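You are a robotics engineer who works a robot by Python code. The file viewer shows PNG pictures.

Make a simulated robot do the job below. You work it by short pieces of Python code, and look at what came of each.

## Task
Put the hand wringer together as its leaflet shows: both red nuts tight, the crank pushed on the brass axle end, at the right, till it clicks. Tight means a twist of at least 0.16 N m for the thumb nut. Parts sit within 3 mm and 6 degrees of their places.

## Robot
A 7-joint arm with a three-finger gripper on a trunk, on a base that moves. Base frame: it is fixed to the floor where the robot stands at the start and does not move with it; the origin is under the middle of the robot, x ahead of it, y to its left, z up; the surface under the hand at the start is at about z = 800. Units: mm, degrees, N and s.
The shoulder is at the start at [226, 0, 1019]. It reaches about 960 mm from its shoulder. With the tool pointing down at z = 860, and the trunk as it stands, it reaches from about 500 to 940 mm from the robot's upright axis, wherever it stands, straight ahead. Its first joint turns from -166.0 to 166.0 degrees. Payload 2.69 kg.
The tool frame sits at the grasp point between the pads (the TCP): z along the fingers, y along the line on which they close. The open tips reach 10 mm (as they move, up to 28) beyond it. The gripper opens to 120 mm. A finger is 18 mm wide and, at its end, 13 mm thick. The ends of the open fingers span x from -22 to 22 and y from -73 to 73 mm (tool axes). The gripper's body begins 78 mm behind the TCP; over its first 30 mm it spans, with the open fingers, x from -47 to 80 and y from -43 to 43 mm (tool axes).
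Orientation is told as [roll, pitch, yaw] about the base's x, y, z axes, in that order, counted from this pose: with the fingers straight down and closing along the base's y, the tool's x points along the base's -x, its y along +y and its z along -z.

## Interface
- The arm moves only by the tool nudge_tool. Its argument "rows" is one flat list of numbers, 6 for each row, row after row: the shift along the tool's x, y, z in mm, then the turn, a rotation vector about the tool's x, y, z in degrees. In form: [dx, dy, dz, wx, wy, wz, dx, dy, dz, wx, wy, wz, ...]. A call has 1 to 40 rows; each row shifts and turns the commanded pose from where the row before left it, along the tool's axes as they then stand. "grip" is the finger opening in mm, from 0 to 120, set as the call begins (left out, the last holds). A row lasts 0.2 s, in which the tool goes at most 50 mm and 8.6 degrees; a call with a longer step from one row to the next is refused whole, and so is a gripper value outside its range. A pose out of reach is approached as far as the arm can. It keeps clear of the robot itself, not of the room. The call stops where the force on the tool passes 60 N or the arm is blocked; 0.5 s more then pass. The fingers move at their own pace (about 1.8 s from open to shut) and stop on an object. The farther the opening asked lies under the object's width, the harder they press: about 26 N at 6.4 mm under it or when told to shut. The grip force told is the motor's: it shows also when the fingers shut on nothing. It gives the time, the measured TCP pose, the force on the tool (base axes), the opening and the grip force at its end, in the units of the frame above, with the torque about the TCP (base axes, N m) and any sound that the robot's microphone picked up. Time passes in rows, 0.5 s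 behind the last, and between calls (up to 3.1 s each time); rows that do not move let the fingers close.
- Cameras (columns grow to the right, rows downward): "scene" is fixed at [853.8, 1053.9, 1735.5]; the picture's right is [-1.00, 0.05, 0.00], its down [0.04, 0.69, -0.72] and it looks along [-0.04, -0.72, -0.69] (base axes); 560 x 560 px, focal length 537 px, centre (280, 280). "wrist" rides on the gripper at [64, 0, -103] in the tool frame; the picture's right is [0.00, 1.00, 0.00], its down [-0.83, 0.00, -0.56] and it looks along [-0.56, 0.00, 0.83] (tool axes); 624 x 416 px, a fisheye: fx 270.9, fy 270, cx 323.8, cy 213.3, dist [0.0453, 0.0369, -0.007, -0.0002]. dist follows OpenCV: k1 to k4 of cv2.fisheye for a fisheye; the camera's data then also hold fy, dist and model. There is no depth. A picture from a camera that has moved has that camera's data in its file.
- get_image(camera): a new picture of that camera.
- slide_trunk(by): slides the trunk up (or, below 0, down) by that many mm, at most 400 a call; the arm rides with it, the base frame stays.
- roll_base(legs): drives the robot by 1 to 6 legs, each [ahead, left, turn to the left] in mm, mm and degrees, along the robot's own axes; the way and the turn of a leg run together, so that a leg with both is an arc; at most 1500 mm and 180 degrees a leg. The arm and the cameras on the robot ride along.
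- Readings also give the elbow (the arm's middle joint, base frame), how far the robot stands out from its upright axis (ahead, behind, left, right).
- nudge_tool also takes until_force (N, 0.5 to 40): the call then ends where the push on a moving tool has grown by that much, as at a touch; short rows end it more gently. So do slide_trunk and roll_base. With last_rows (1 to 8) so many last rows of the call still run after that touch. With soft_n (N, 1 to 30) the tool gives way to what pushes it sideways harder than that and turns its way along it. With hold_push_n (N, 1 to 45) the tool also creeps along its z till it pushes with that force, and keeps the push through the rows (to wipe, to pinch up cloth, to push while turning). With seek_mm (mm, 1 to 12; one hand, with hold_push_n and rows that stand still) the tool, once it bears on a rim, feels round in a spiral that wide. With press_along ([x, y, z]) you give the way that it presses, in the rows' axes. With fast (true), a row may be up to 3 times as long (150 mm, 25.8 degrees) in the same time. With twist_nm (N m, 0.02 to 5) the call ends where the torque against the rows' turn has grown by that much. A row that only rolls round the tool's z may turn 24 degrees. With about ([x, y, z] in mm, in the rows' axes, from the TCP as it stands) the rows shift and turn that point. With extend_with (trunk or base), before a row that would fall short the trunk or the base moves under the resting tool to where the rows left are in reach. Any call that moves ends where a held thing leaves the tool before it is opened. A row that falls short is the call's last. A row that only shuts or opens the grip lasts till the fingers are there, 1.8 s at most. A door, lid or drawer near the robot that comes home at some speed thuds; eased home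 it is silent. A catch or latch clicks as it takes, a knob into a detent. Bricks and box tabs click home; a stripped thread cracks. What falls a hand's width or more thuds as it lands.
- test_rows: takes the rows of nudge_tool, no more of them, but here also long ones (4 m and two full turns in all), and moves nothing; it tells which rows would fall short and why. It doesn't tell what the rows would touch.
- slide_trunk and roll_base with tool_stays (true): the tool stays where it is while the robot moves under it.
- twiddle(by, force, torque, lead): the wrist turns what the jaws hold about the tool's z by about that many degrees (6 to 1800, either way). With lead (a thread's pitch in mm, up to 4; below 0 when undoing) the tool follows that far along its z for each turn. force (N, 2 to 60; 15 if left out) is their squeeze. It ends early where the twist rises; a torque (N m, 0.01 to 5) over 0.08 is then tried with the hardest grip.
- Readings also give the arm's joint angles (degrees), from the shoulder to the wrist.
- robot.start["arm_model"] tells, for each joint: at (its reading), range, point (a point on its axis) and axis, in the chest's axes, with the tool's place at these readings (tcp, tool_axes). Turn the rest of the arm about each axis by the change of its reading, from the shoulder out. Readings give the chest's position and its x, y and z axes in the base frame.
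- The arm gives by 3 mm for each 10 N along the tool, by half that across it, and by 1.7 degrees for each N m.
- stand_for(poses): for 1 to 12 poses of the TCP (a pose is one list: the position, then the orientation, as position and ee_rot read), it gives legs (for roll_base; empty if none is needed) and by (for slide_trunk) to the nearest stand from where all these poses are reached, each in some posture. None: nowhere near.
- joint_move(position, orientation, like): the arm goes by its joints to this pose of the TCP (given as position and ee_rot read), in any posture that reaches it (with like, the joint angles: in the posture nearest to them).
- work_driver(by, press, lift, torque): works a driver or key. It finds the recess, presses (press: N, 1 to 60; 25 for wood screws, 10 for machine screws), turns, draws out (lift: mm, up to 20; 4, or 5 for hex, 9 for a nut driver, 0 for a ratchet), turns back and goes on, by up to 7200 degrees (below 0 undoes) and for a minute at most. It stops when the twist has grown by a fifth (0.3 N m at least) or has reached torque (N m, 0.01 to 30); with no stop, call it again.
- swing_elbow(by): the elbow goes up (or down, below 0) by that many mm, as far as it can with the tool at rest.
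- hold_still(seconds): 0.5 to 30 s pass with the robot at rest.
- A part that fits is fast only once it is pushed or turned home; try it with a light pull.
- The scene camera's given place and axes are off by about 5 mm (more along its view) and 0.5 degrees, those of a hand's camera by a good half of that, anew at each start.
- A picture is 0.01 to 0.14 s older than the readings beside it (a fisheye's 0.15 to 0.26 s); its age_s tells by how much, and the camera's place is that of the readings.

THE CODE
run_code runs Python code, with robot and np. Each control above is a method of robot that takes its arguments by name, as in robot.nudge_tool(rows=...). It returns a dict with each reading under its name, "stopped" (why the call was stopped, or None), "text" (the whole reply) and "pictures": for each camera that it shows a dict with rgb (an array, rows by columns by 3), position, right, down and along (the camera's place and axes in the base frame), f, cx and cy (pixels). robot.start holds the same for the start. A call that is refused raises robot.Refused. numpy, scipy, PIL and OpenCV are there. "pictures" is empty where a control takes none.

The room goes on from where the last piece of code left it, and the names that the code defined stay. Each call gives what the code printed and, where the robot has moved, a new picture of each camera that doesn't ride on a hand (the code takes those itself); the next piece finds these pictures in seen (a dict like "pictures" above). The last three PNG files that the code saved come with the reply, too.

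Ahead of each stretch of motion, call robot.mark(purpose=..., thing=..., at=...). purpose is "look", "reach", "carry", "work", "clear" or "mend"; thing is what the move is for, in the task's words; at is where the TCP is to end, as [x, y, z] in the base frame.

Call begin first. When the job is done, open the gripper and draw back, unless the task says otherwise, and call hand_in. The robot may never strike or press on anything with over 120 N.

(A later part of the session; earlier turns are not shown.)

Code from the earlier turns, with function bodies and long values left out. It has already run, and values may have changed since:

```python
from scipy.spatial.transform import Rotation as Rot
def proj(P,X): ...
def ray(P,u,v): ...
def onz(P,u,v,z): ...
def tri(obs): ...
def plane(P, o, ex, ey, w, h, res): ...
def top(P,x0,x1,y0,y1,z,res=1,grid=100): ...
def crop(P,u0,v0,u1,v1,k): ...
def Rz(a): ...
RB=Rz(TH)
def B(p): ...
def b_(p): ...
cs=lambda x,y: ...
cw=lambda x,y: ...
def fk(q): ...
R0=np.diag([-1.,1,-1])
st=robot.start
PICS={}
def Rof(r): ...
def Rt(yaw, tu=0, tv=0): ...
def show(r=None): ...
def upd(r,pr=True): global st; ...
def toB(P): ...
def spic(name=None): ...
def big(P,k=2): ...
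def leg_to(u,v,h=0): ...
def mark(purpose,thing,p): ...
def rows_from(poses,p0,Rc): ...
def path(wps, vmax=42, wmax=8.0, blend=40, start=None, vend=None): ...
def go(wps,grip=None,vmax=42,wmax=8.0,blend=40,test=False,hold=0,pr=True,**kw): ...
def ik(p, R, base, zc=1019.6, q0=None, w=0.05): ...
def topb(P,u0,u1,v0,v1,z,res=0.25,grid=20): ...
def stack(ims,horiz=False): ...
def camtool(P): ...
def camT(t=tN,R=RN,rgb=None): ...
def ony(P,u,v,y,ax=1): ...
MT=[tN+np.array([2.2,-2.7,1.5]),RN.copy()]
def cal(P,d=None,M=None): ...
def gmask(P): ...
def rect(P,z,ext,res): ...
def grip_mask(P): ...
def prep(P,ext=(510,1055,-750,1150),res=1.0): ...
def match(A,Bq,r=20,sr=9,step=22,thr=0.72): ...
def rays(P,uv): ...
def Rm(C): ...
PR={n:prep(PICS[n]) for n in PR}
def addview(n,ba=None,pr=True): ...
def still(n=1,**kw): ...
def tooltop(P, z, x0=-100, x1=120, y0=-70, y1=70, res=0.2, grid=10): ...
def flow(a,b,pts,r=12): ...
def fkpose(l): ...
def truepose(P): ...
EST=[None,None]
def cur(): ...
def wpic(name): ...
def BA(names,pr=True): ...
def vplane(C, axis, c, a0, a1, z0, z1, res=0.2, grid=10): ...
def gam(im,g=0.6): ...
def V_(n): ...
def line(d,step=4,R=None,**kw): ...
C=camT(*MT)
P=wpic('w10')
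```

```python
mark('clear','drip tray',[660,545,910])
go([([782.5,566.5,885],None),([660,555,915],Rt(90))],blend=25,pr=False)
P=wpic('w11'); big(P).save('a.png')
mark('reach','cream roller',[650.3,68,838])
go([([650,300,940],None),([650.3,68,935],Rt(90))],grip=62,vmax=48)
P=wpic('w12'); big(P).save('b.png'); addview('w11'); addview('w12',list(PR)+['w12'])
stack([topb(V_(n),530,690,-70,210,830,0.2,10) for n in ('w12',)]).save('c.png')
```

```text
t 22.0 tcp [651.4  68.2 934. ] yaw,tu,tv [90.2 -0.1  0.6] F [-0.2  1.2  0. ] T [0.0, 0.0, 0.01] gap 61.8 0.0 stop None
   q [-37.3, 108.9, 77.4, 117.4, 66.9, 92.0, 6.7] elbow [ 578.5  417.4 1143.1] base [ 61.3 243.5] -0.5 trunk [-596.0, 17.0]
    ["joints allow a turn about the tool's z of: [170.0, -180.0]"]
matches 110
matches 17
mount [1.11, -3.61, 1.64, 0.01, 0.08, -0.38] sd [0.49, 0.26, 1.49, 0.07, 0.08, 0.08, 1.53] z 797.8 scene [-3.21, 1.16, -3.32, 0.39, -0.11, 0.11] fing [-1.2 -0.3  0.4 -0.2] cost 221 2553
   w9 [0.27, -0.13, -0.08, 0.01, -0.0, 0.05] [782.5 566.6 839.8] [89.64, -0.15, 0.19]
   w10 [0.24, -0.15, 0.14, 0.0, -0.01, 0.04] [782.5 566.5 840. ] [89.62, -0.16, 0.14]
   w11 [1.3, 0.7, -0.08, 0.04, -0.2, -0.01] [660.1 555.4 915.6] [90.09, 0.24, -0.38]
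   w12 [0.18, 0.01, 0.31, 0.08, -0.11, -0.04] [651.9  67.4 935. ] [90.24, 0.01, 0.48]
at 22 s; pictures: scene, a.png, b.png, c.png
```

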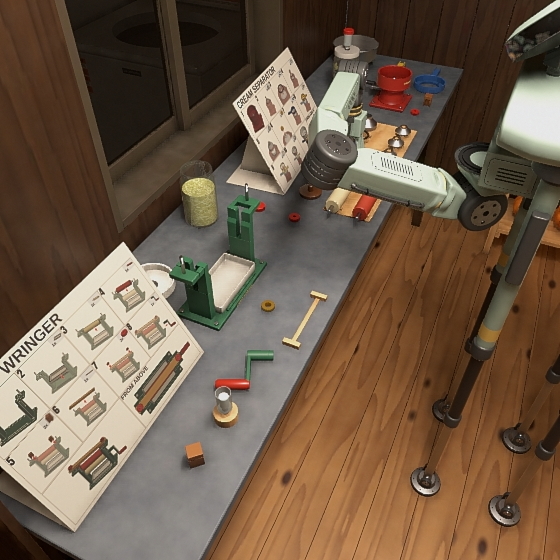

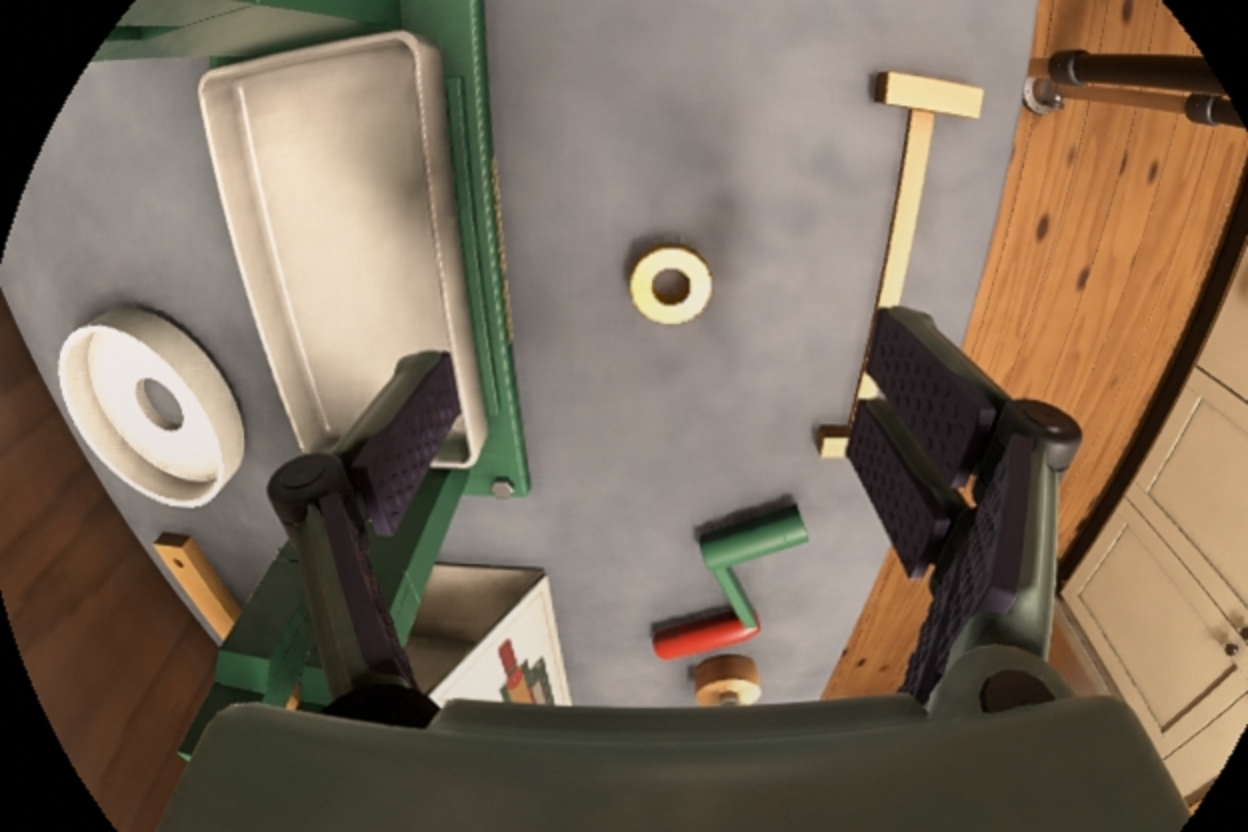

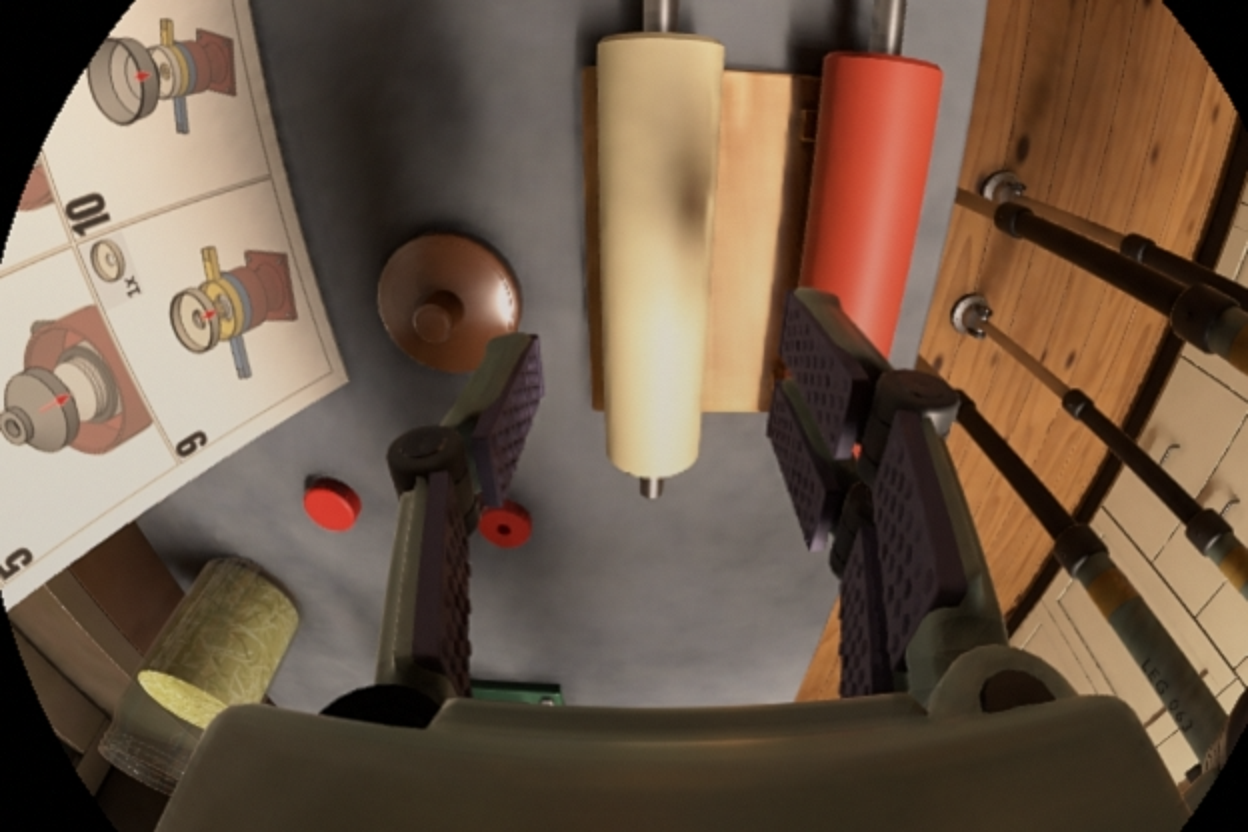

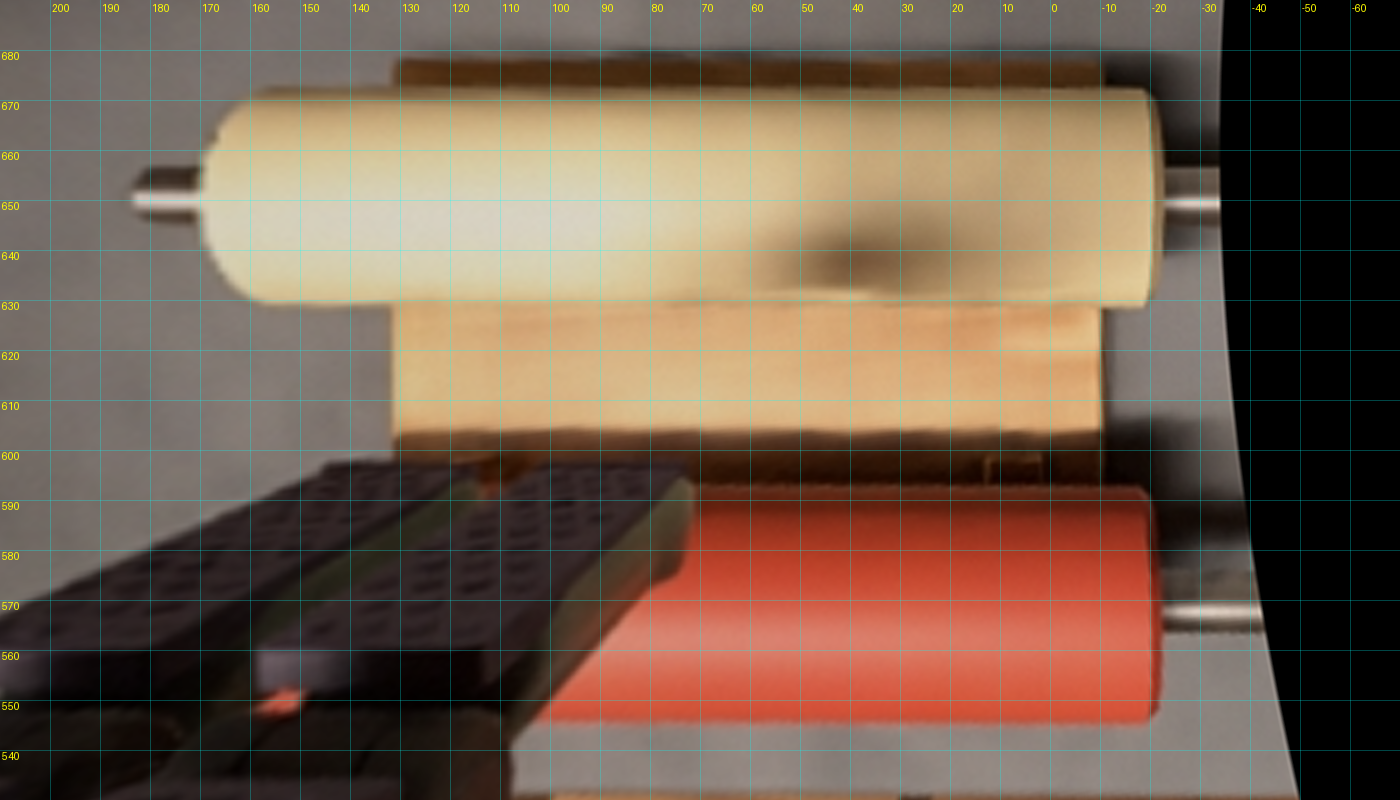

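```python
go([([650.7,68.3,843],Rt(89.8))],vmax=32)
still(1,grip=34)
P=wpic('w13'); big(P).save('a.png'); print(cur()[0]); tooltop(P,13,-130,110,-50,50).save('b.png')
q=ik(np.array([783,550,1020]),Rt(90),(61.3,243.4,-0.5),1018.5); print(q)
```

```text
t 23.5 tcp [651.2  68.5 844.2] yaw,tu,tv [89.6  0.1  0.1] F [-0.4  0.7  0.1] T [-0.01, 0.0, 0.05] gap 61.8 0.1 stop None
   q [-36.7, 103.4, 87.9, 122.2, 77.4, 84.7, 4.8] elbow [ 590.3  420.8 1104. ] base [ 61.3 243.4] -0.5 trunk [-596.0, 17.0]
    ["joints allow a turn about the tool's z of: [170.0, -180.0]"]
t 24.4 tcp [650.8  68.5 844.2] yaw,tu,tv [89.6  0.1  0.1] F [-1.2  0.4  1.4] T [0.01, 0.02, 0.04] gap 43.6 23.3 stop None
   q [-36.7, 103.4, 87.9, 122.2, 77.4, 84.7, 4.7] elbow [ 587.9  425.1 1104.1] base [ 61.3 243.4] -0.5 trunk [-596.0, 17.0]
    ['mean force: [-0.09, 0.17, -0.04]', "joints allow a turn about the tool's z of: [170.0, -180.0]"]
[651.2  67.9 843.7]
(array([-69.8, 108.7,  77.9,  70.3,  75.8, 107.2,  84.9]), np.float64(0.004981519402917155), array([[ 288.1,  241.4, 1118.5],
       [ 288.1,  241.4, 1018.5],
       [ 324.2,  337.1, 1053.1],
       [ 439.9,  546.1, 1140.8],
       [ 550. ,  570.7, 1183.2],
       [ 783. ,  550. , 1255.4],
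       [ 783. ,  550. , 1185.4]]))
at 24 s; pictures: scene, a.png, b.png
```

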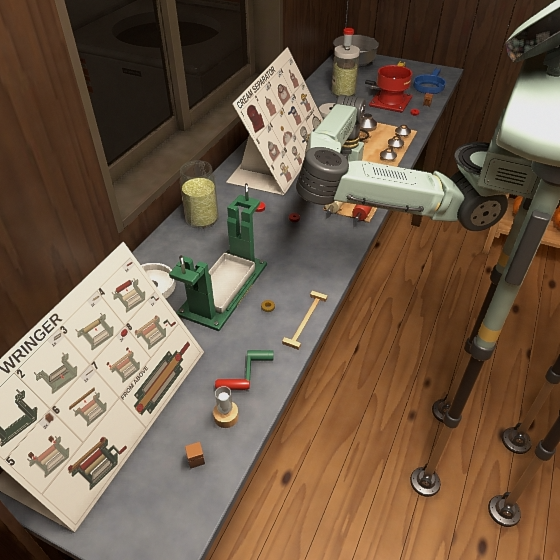

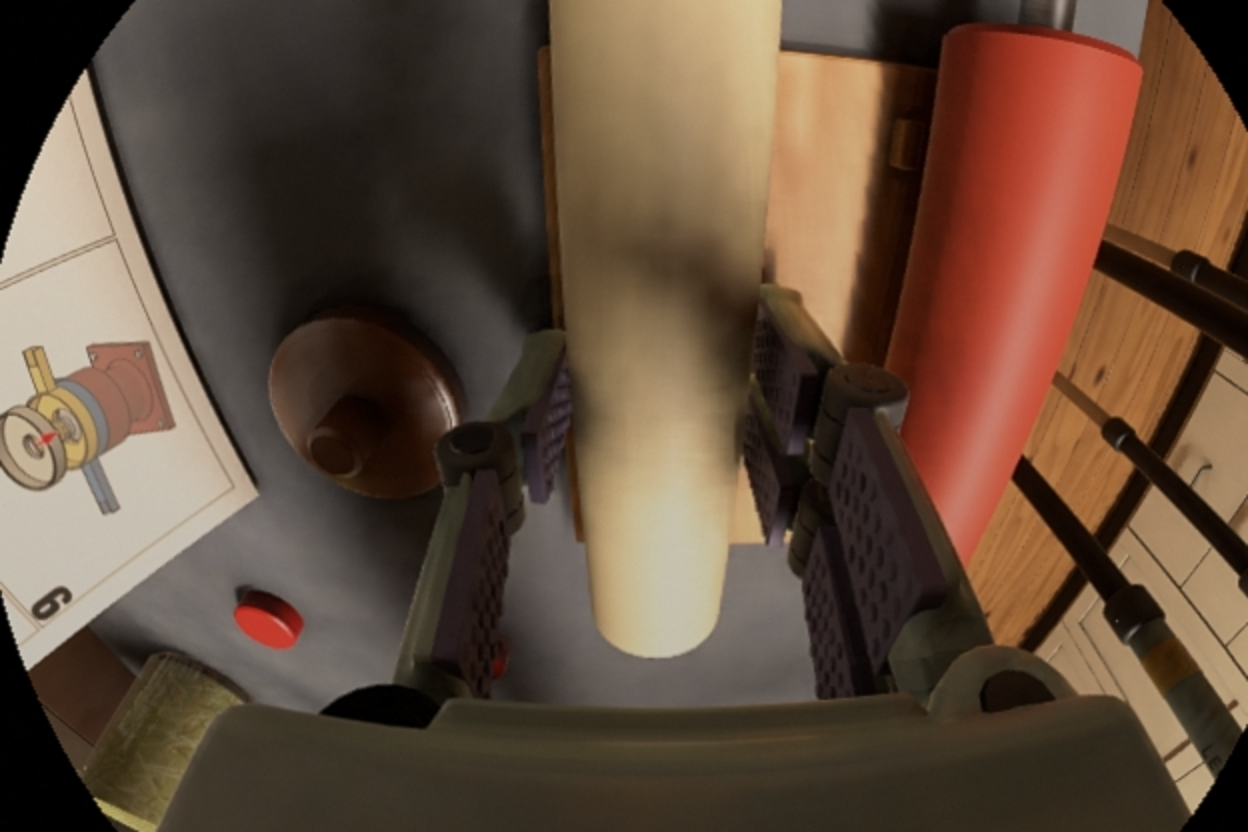

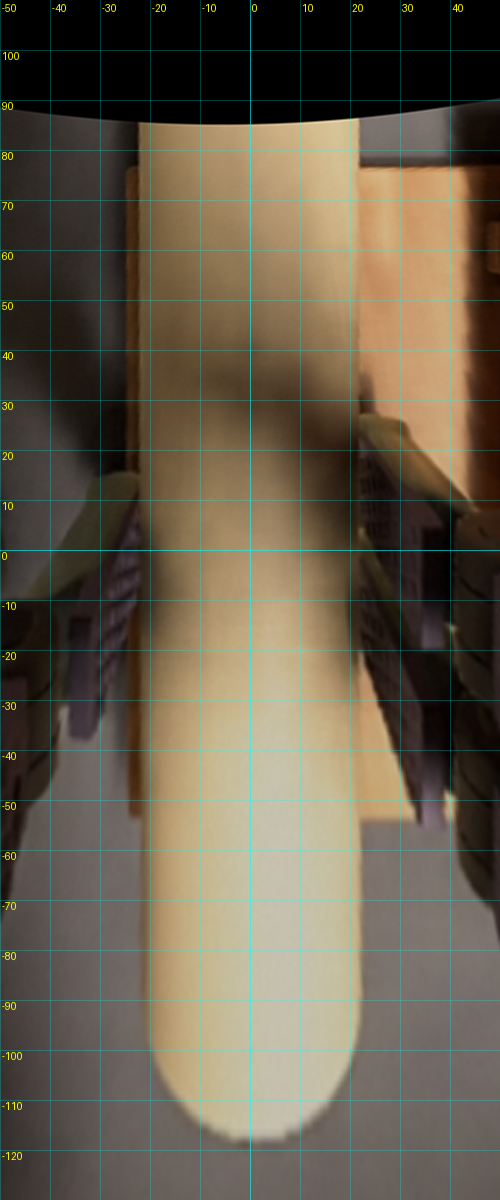

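```python
mark('carry','cream roller',[783,550,912])
go([([652,70,905],None),([675,540,1020],None),([783,550,1005],Rt(89.8))],vmax=46,blend=50)
P=wpic('w14'); big(P).save('a.png'); addview('w14',list(PR)+['w14'])
stack([tooltop(PICS[n],13,-130,110,-50,50) for n in ('w13','w14')],True).save('b.png')
crop(spic(),160,130,290,340,7).save('c.png')
```

```text
t 28.2 tcp [ 782.3  554.7 1005.4] yaw,tu,tv [89.7 -0.1 -0.4] F [-0.3 -0.4 -4.8] T [-0.01, -0.02, 0.02] gap 43.6 23.3 stop None
   q [-70.7, 108.1, 79.4, 72.2, 75.5, 104.8, 84.9] elbow [ 432.8  554.4 1137.9] base [ 61.3 243.5] -0.5 trunk [-596.0, 17.0]
    ["joints allow a turn about the tool's z of: [80.0, -180.0]"]
matches 85
mount [1.14, -3.68, 1.56, -0.02, 0.07, -0.38] sd [0.48, 0.25, 1.49, 0.06, 0.07, 0.08, 1.52] z 797.9 scene [-2.61, 0.98, -3.72, 0.39, -0.12, 0.07] fing [-1.3 -0.4  0.5 -0.2] cost 237 2729
   w10 [0.32, -0.16, 0.08, 0.01, -0.02, 0.04] [782.5 566.5 840. ] [89.63, -0.15, 0.14]
   w11 [1.44, 0.62, -0.11, 0.04, -0.21, -0.03] [660.2 555.4 915.5] [90.07, 0.24, -0.39]
   w12 [0.19, 0.0, 0.31, 0.08, -0.11, -0.04] [651.9  67.4 935. ] [90.24, 0.01, 0.48]
   w14 [-0.51, 0.2, 0.28, 0.01, 0.1, 0.08] [ 782.5  554.1 1006. ] [89.76, -0.04, -0.31]
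at 28 s; pictures: scene, a.png, b.png, c.png
```

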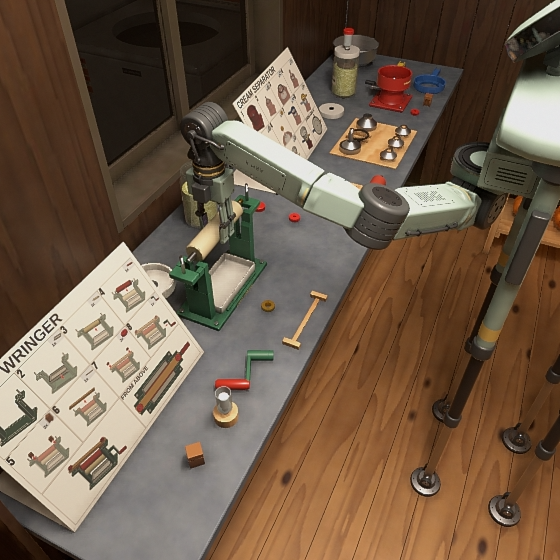

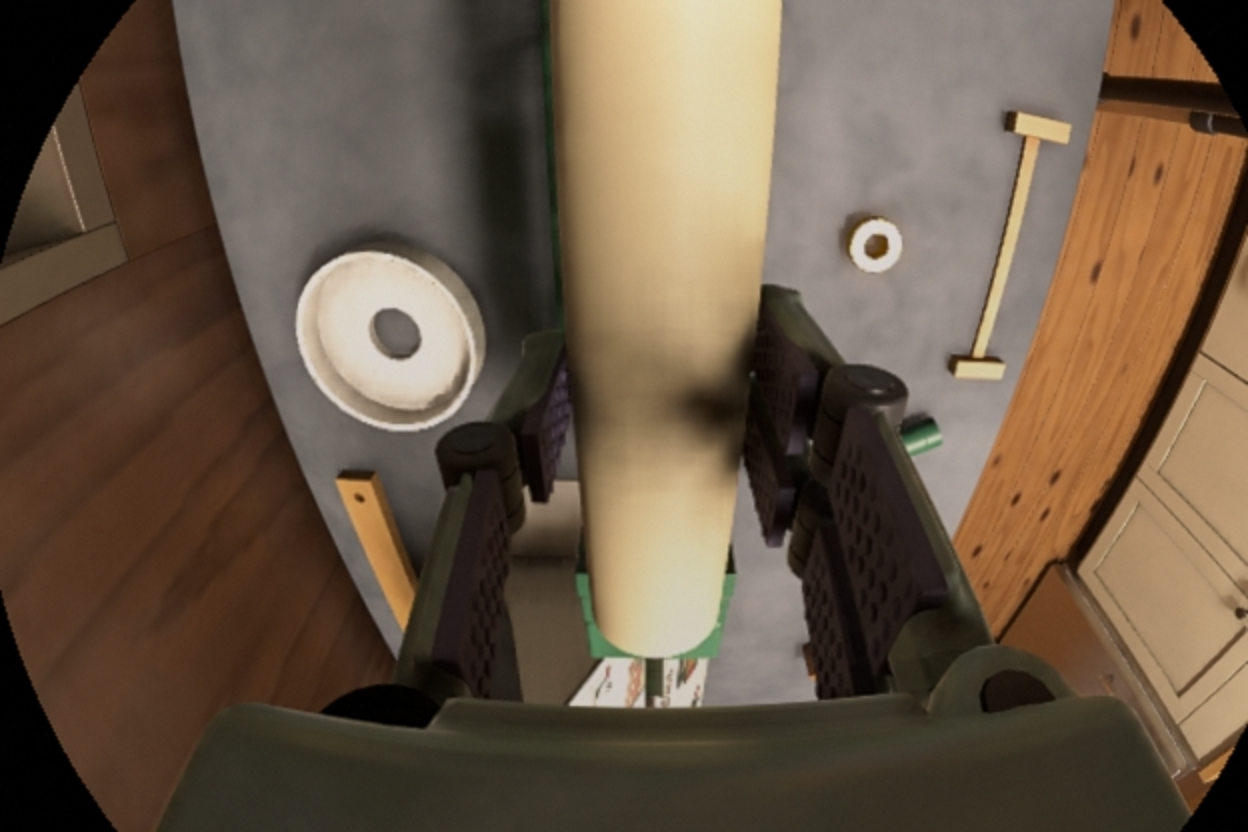

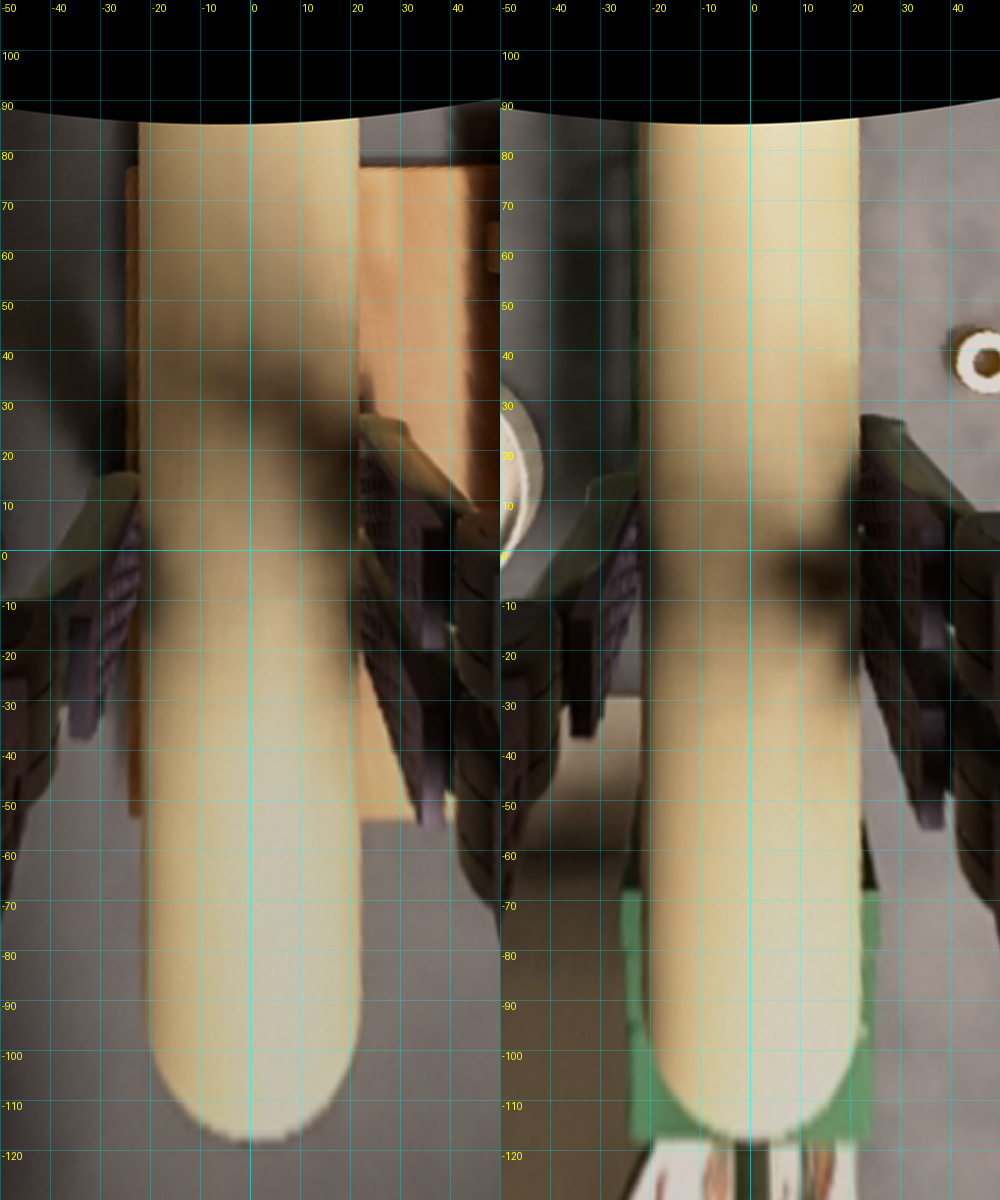

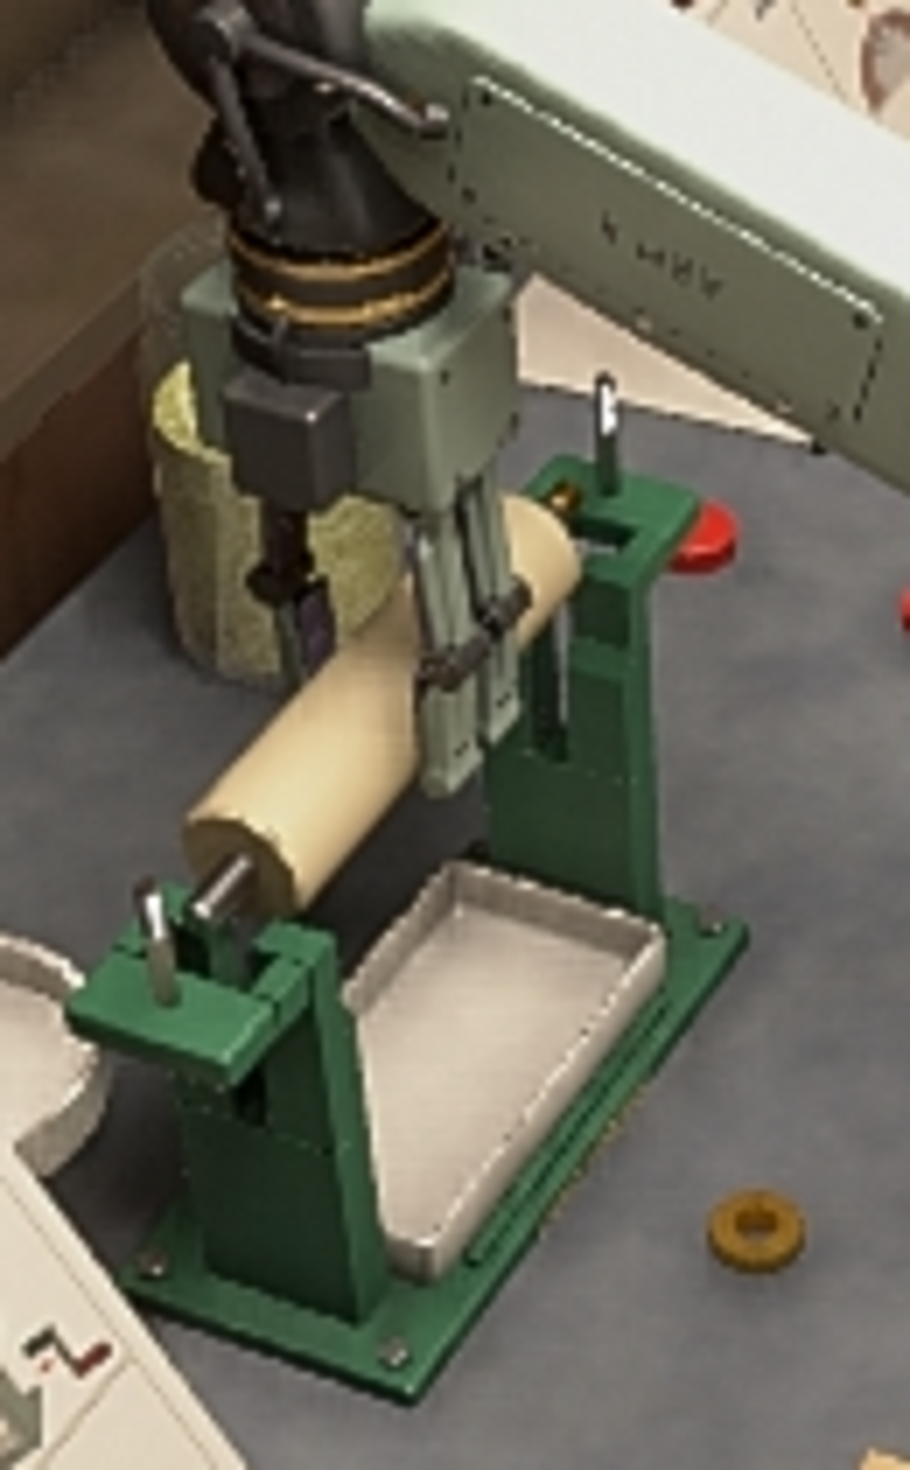

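```python
def usepose(n): EST[0]=st; EST[1]=PICS[n]['pose']
def poly(pts,R=None,step=4.5,**kw):
    p,Rc=cur(); R=Rc if R is None else R; poses=[]; a=p
    for q in pts:
        q=np.asarray(q,float); n=max(1,int(np.ceil(np.linalg.norm(q-a)/step)))
        poses+=[(a+(q-a)*(i+1)/n,R) for i in range(n)]; a=q
    return upd(robot.nudge_tool(rows=rows_from(poses,p,Rc),**kw))
usepose('w14')
poly([(782.8,550.2,1001),(782.8,550.2,905)],Rt(89.8),until_force=7)
P=wpic('w15'); big(P).save('a.png'); print(cur()[0])
crop(spic(),160,130,290,340,7).save('c.png')
```

```text
t 30.8 tcp [782.3 548.1 970.8] yaw,tu,tv [89.7 -0.3  0.5] F [-5.8  0.5 -5.6] T [-0.1, 0.08, -0.04] gap 43.6 23.7 stop stopped in row 10: the force on the tool changed by as much as was asked; the commanded pose now lies on the row's line, as far along as the tool got
   q [-71.2, 105.6, 81.0, 75.6, 76.5, 102.8, 82.7] elbow [ 434.2  559.8 1121.8] base [ 61.3 243.5] -0.5 trunk [-597.0, 16.0]
    ["joints allow a turn about the tool's z of: [90.0, -220.0]", "stopped in row 10: the force on the tool changed by as much as was asked; the commanded pose now lies on the row's line, as far along as the tool got"]
[782.8 546.8 971.4]
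at 31 s; pictures: scene, a.png, c.png
```

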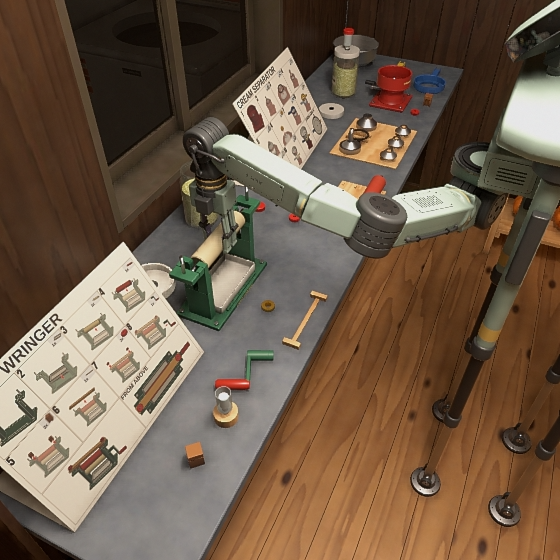

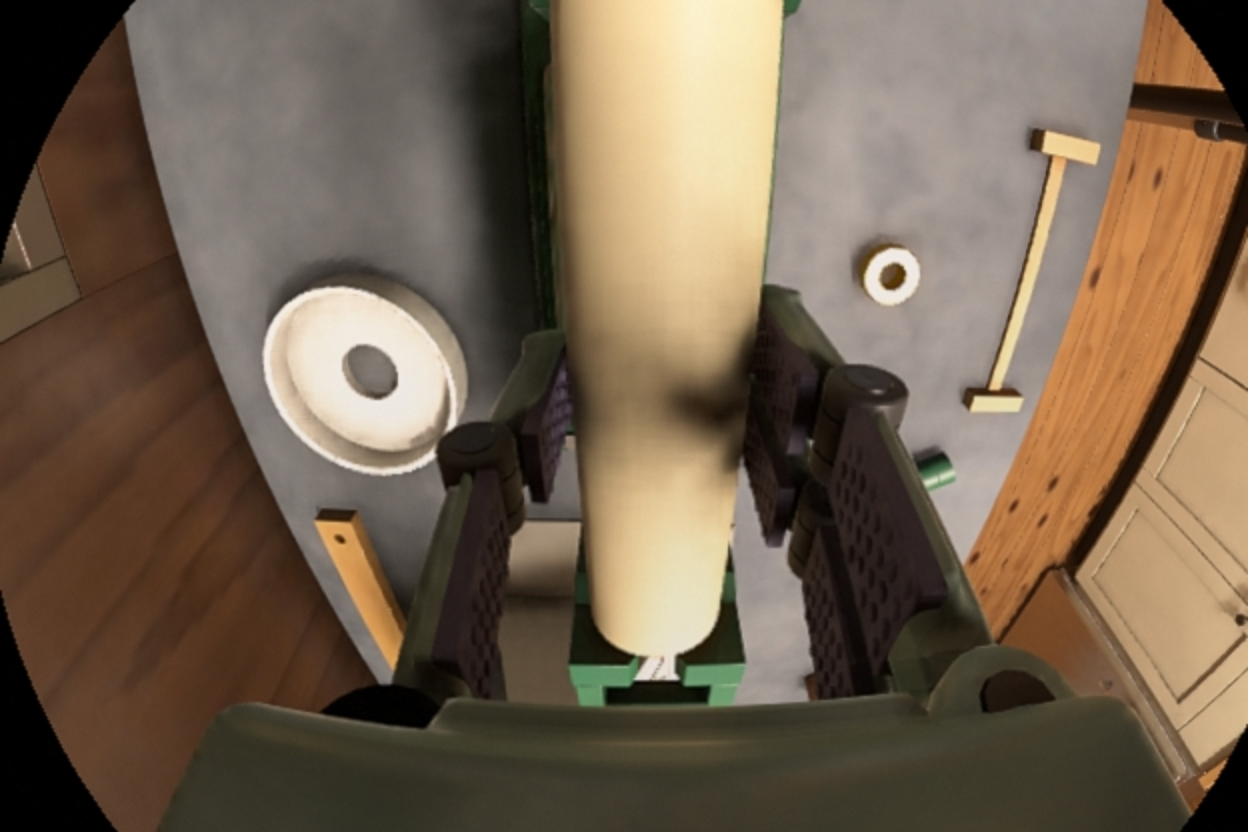

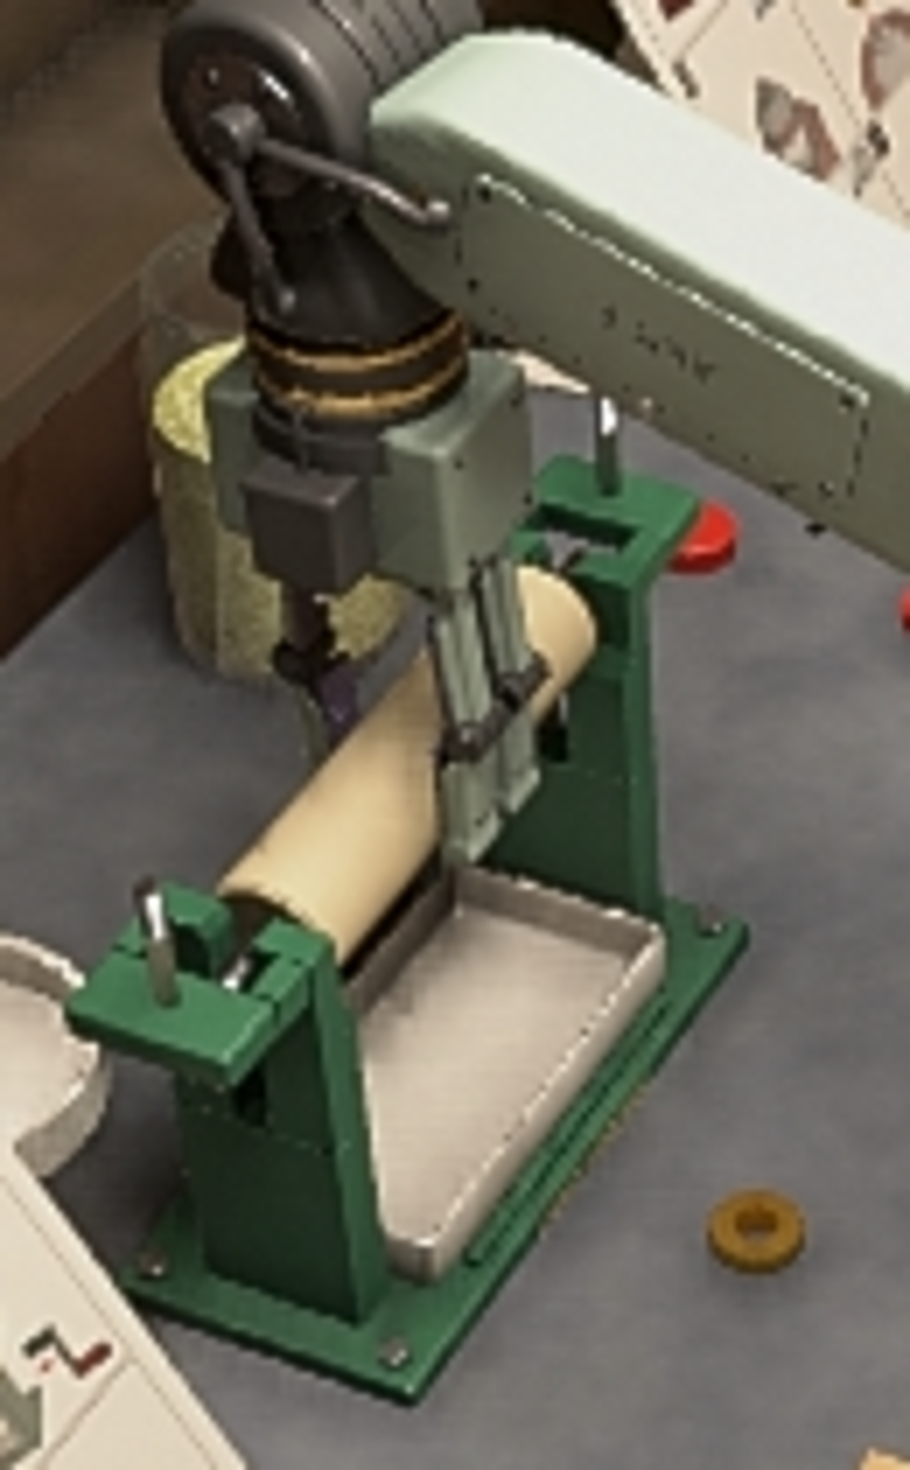

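```python
def meas():
    if EST[0] is st: return EST[1]
    t,R=fkpose(st)
    return 0.5*(t+b_(st['position'])),Rot.from_matrix([R,RB.T@Rof(st)]).mean().as_matrix()
CMD=[np.array([783.2,547.1,971.2]),Rt(89.75,-0.15,0.35)]
def cur(): return CMD[0].copy(),CMD[1].copy()
def eul(R): return Rot.from_matrix(R@R0).as_euler('zxy',degrees=True).round(2).tolist()
def resync(g=1.0):
    p,R=meas(); CMD[0]=CMD[0]+g*(p-CMD[0]); CMD[1]=Rot.from_rotvec(g*Rot.from_matrix(R@CMD[1].T).as_rotvec()).as_matrix()@CMD[1]
def run(poses,pr=True,hold=0,**kw):
    p0,Rc=cur(); rows=rows_from(poses,p0,Rc)+[0.]*6*hold
    assert len(rows)<=240,len(rows)//6
    r=upd(robot.nudge_tool(rows=rows,**kw),pr); pm,Rmm=meas()
    if r['stopped'] or 'soft_n' in kw or 'hold_push_n' in kw:
        if r['stopped'] and 'as far along' in r['stopped'] and 'soft_n' not in kw:
            pts=[p0]+[p for p,_ in poses]; best=None
            for i in range(len(poses)):
                d=pts[i+1]-pts[i]; t=np.clip((pm-pts[i])@d/(d@d+1e-9),0,1); q=pts[i]+t*d; e=np.linalg.norm(q-pm)
                if best is None or e<best[0]: best=(e,q,poses[i][1])
            CMD[0],CMD[1]=best[1],best[2]
        else: CMD[0],CMD[1]=pm,Rmm
    else:
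        CMD[0],CMD[1]=np.array(poses[-1][0],float),poses[-1][1]
        if pr: print('    off cmd',pm-CMD[0],Rot.from_matrix(Rmm@CMD[1].T).as_rotvec(degrees=True).round(2).tolist())
        if np.linalg.norm(pm-CMD[0])>6: resync(1.0)
        else: resync(0.25)
    return r
def go(wps,grip=None,vmax=46,wmax=8.0,blend=40,test=False,hold=0,pr=True,**kw):
    poses=path(wps,vmax,wmax,blend)
    if test:
        rows=rows_from(poses,*cur()); print(len(rows)//6,robot.test_rows(rows=rows[:240])['text']); return
    if grip is not None: kw['grip']=grip
    return run(poses,pr,hold,**kw)
def poly(pts,R=None,step=4.5,**kw):
    p,Rc=cur(); R=Rc if R is None else R; poses=[]; a=p
    for q in pts:
        q=np.asarray(q,float); n=max(1,int(np.ceil(np.linalg.norm(q-a)/step)))
        poses+=[(a+(q-a)*(i+1)/n,R) for i in range(n)]; a=q
    return run(poses,**kw)
poly([(781.8,550.2,970.5),(781.8,550.2,905)],Rt(89.8),until_force=9)
P=wpic('w16'); big(P).save('a.png'); print(meas()[0])
crop(spic(),160,130,290,340,7).save('c.png')
```

```text
t 32.3 tcp [782.5 549.3 963. ] yaw,tu,tv [89.7 -0.1 -0.4] F [ 0.1 -3.2 -4.9] T [-0.16, -0.02, 0.03] gap 43.6 23.6 stop stopped in row 5: the force on the tool changed by as much as was asked; the commanded pose now lies on the row's line, as far along as the tool got
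   q [-72.2, 104.9, 81.1, 77.2, 77.1, 101.3, 82.3] elbow [ 425.7  566.  1117.4] base [ 61.3 243.4] -0.5 trunk [-597.0, 16.0]
    ["joints allow a turn about the tool's z of: [90.0, -220.0]", "stopped in row 5: the force on the tool changed by as much as was asked; the commanded pose now lies on the row's line, as far along as the tool got"]
[782.7 548.  963.5]
at 32 s; pictures: scene, a.png, c.png
```

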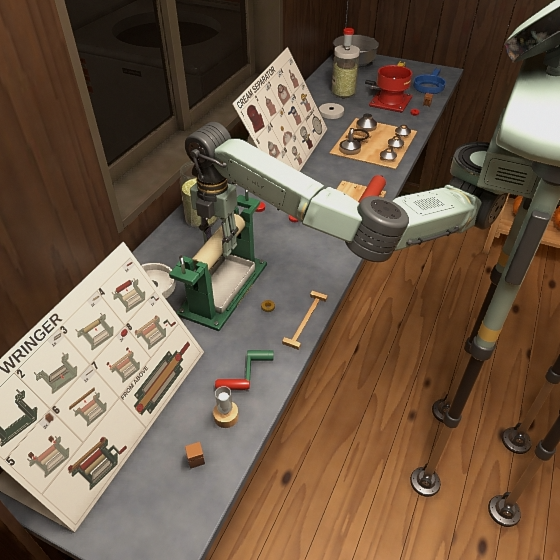

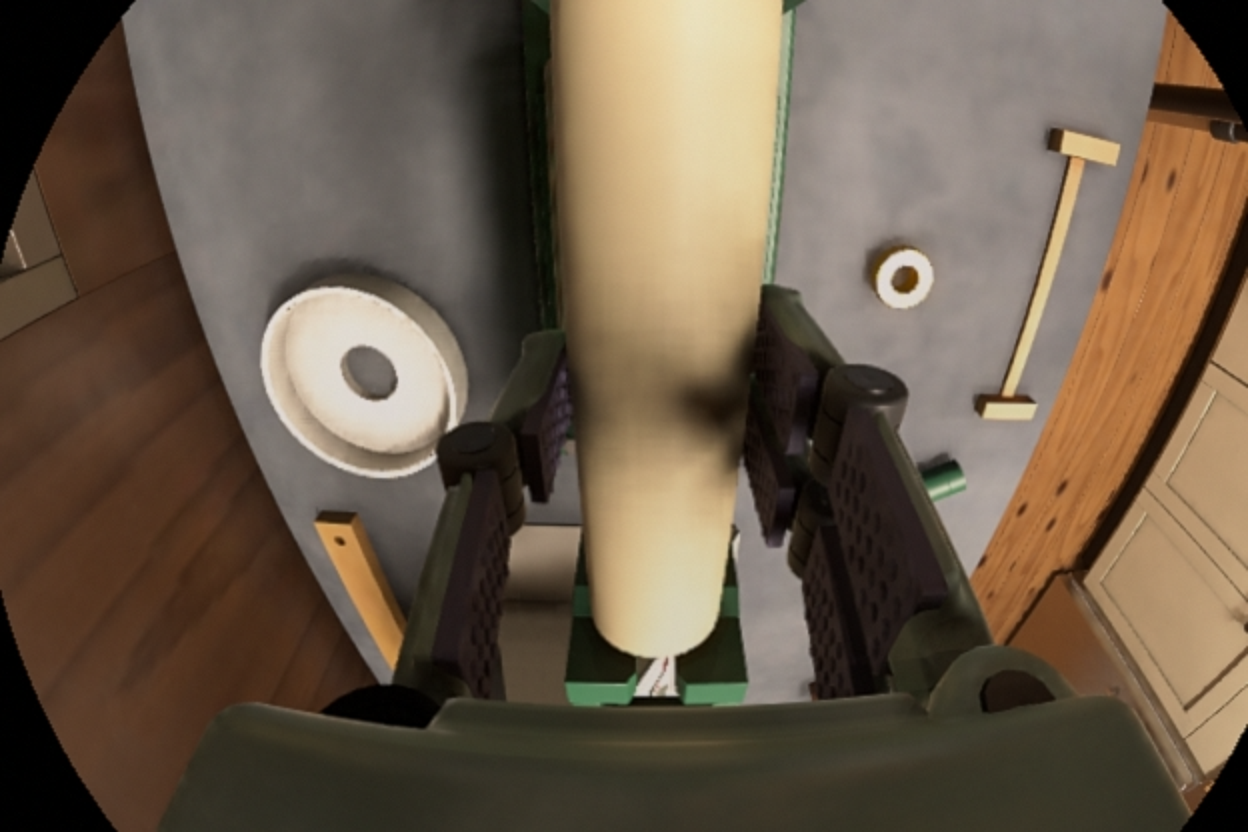

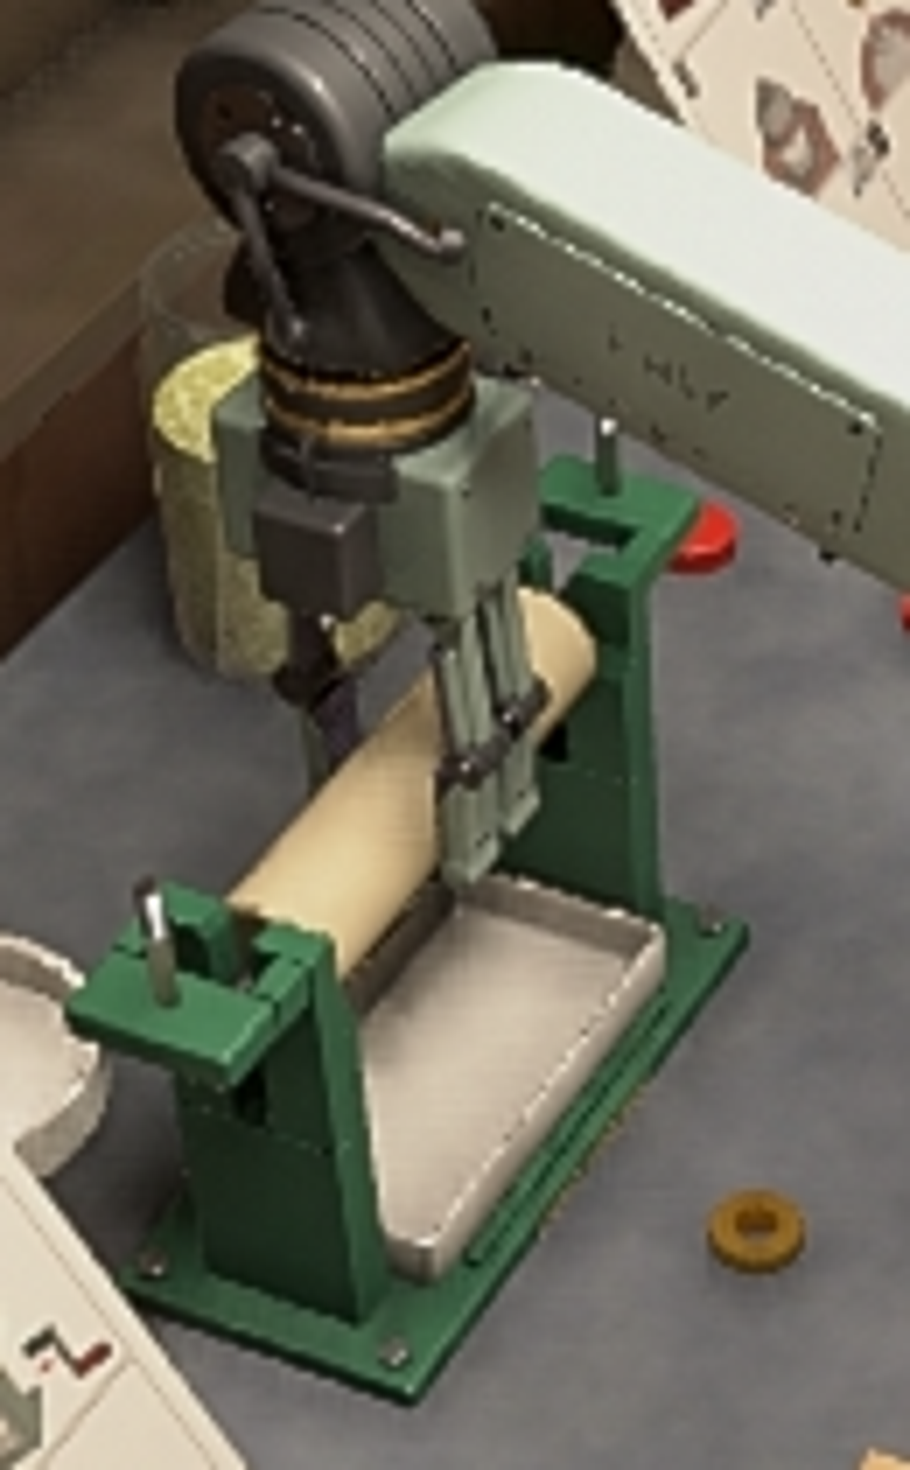

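```python
print(cur()[0])
poly([(781.9,547.9,962),(781.9,547.9,906)],Rt(89.8),until_force=12,soft_n=5)
P=wpic('w17'); big(P).save('a.png'); print(meas()[0])
crop(spic(),160,130,290,340,7).save('c.png')
```

```text
[781.8 550.2 963.1]
t 35.7 tcp [781.7 548.2 914.3] yaw,tu,tv [89.8  0.2 -0.5] F [ 1.5  0.2 -3.2] T [-0.01, -0.02, 0.01] gap 43.3 23.8 stop stopped in row 14: the force on the tool changed by as much as was asked; the commanded pose now lies on the row's line, as far along as the tool got
   q [-73.3, 101.4, 83.8, 80.9, 79.8, 97.5, 80.9] elbow [ 422.4  569.5 1093.6] base [ 61.3 243.4] -0.5 trunk [-597.0, 16.0]
    ["joints allow a turn about the tool's z of: [90.0, -260.0]", "stopped in row 14: the force on the tool changed by as much as was asked; the commanded pose now lies on the row's line, as far along as the tool got"]
[782.7 547.4 915. ]
at 36 s; pictures: scene, a.png, c.png
```

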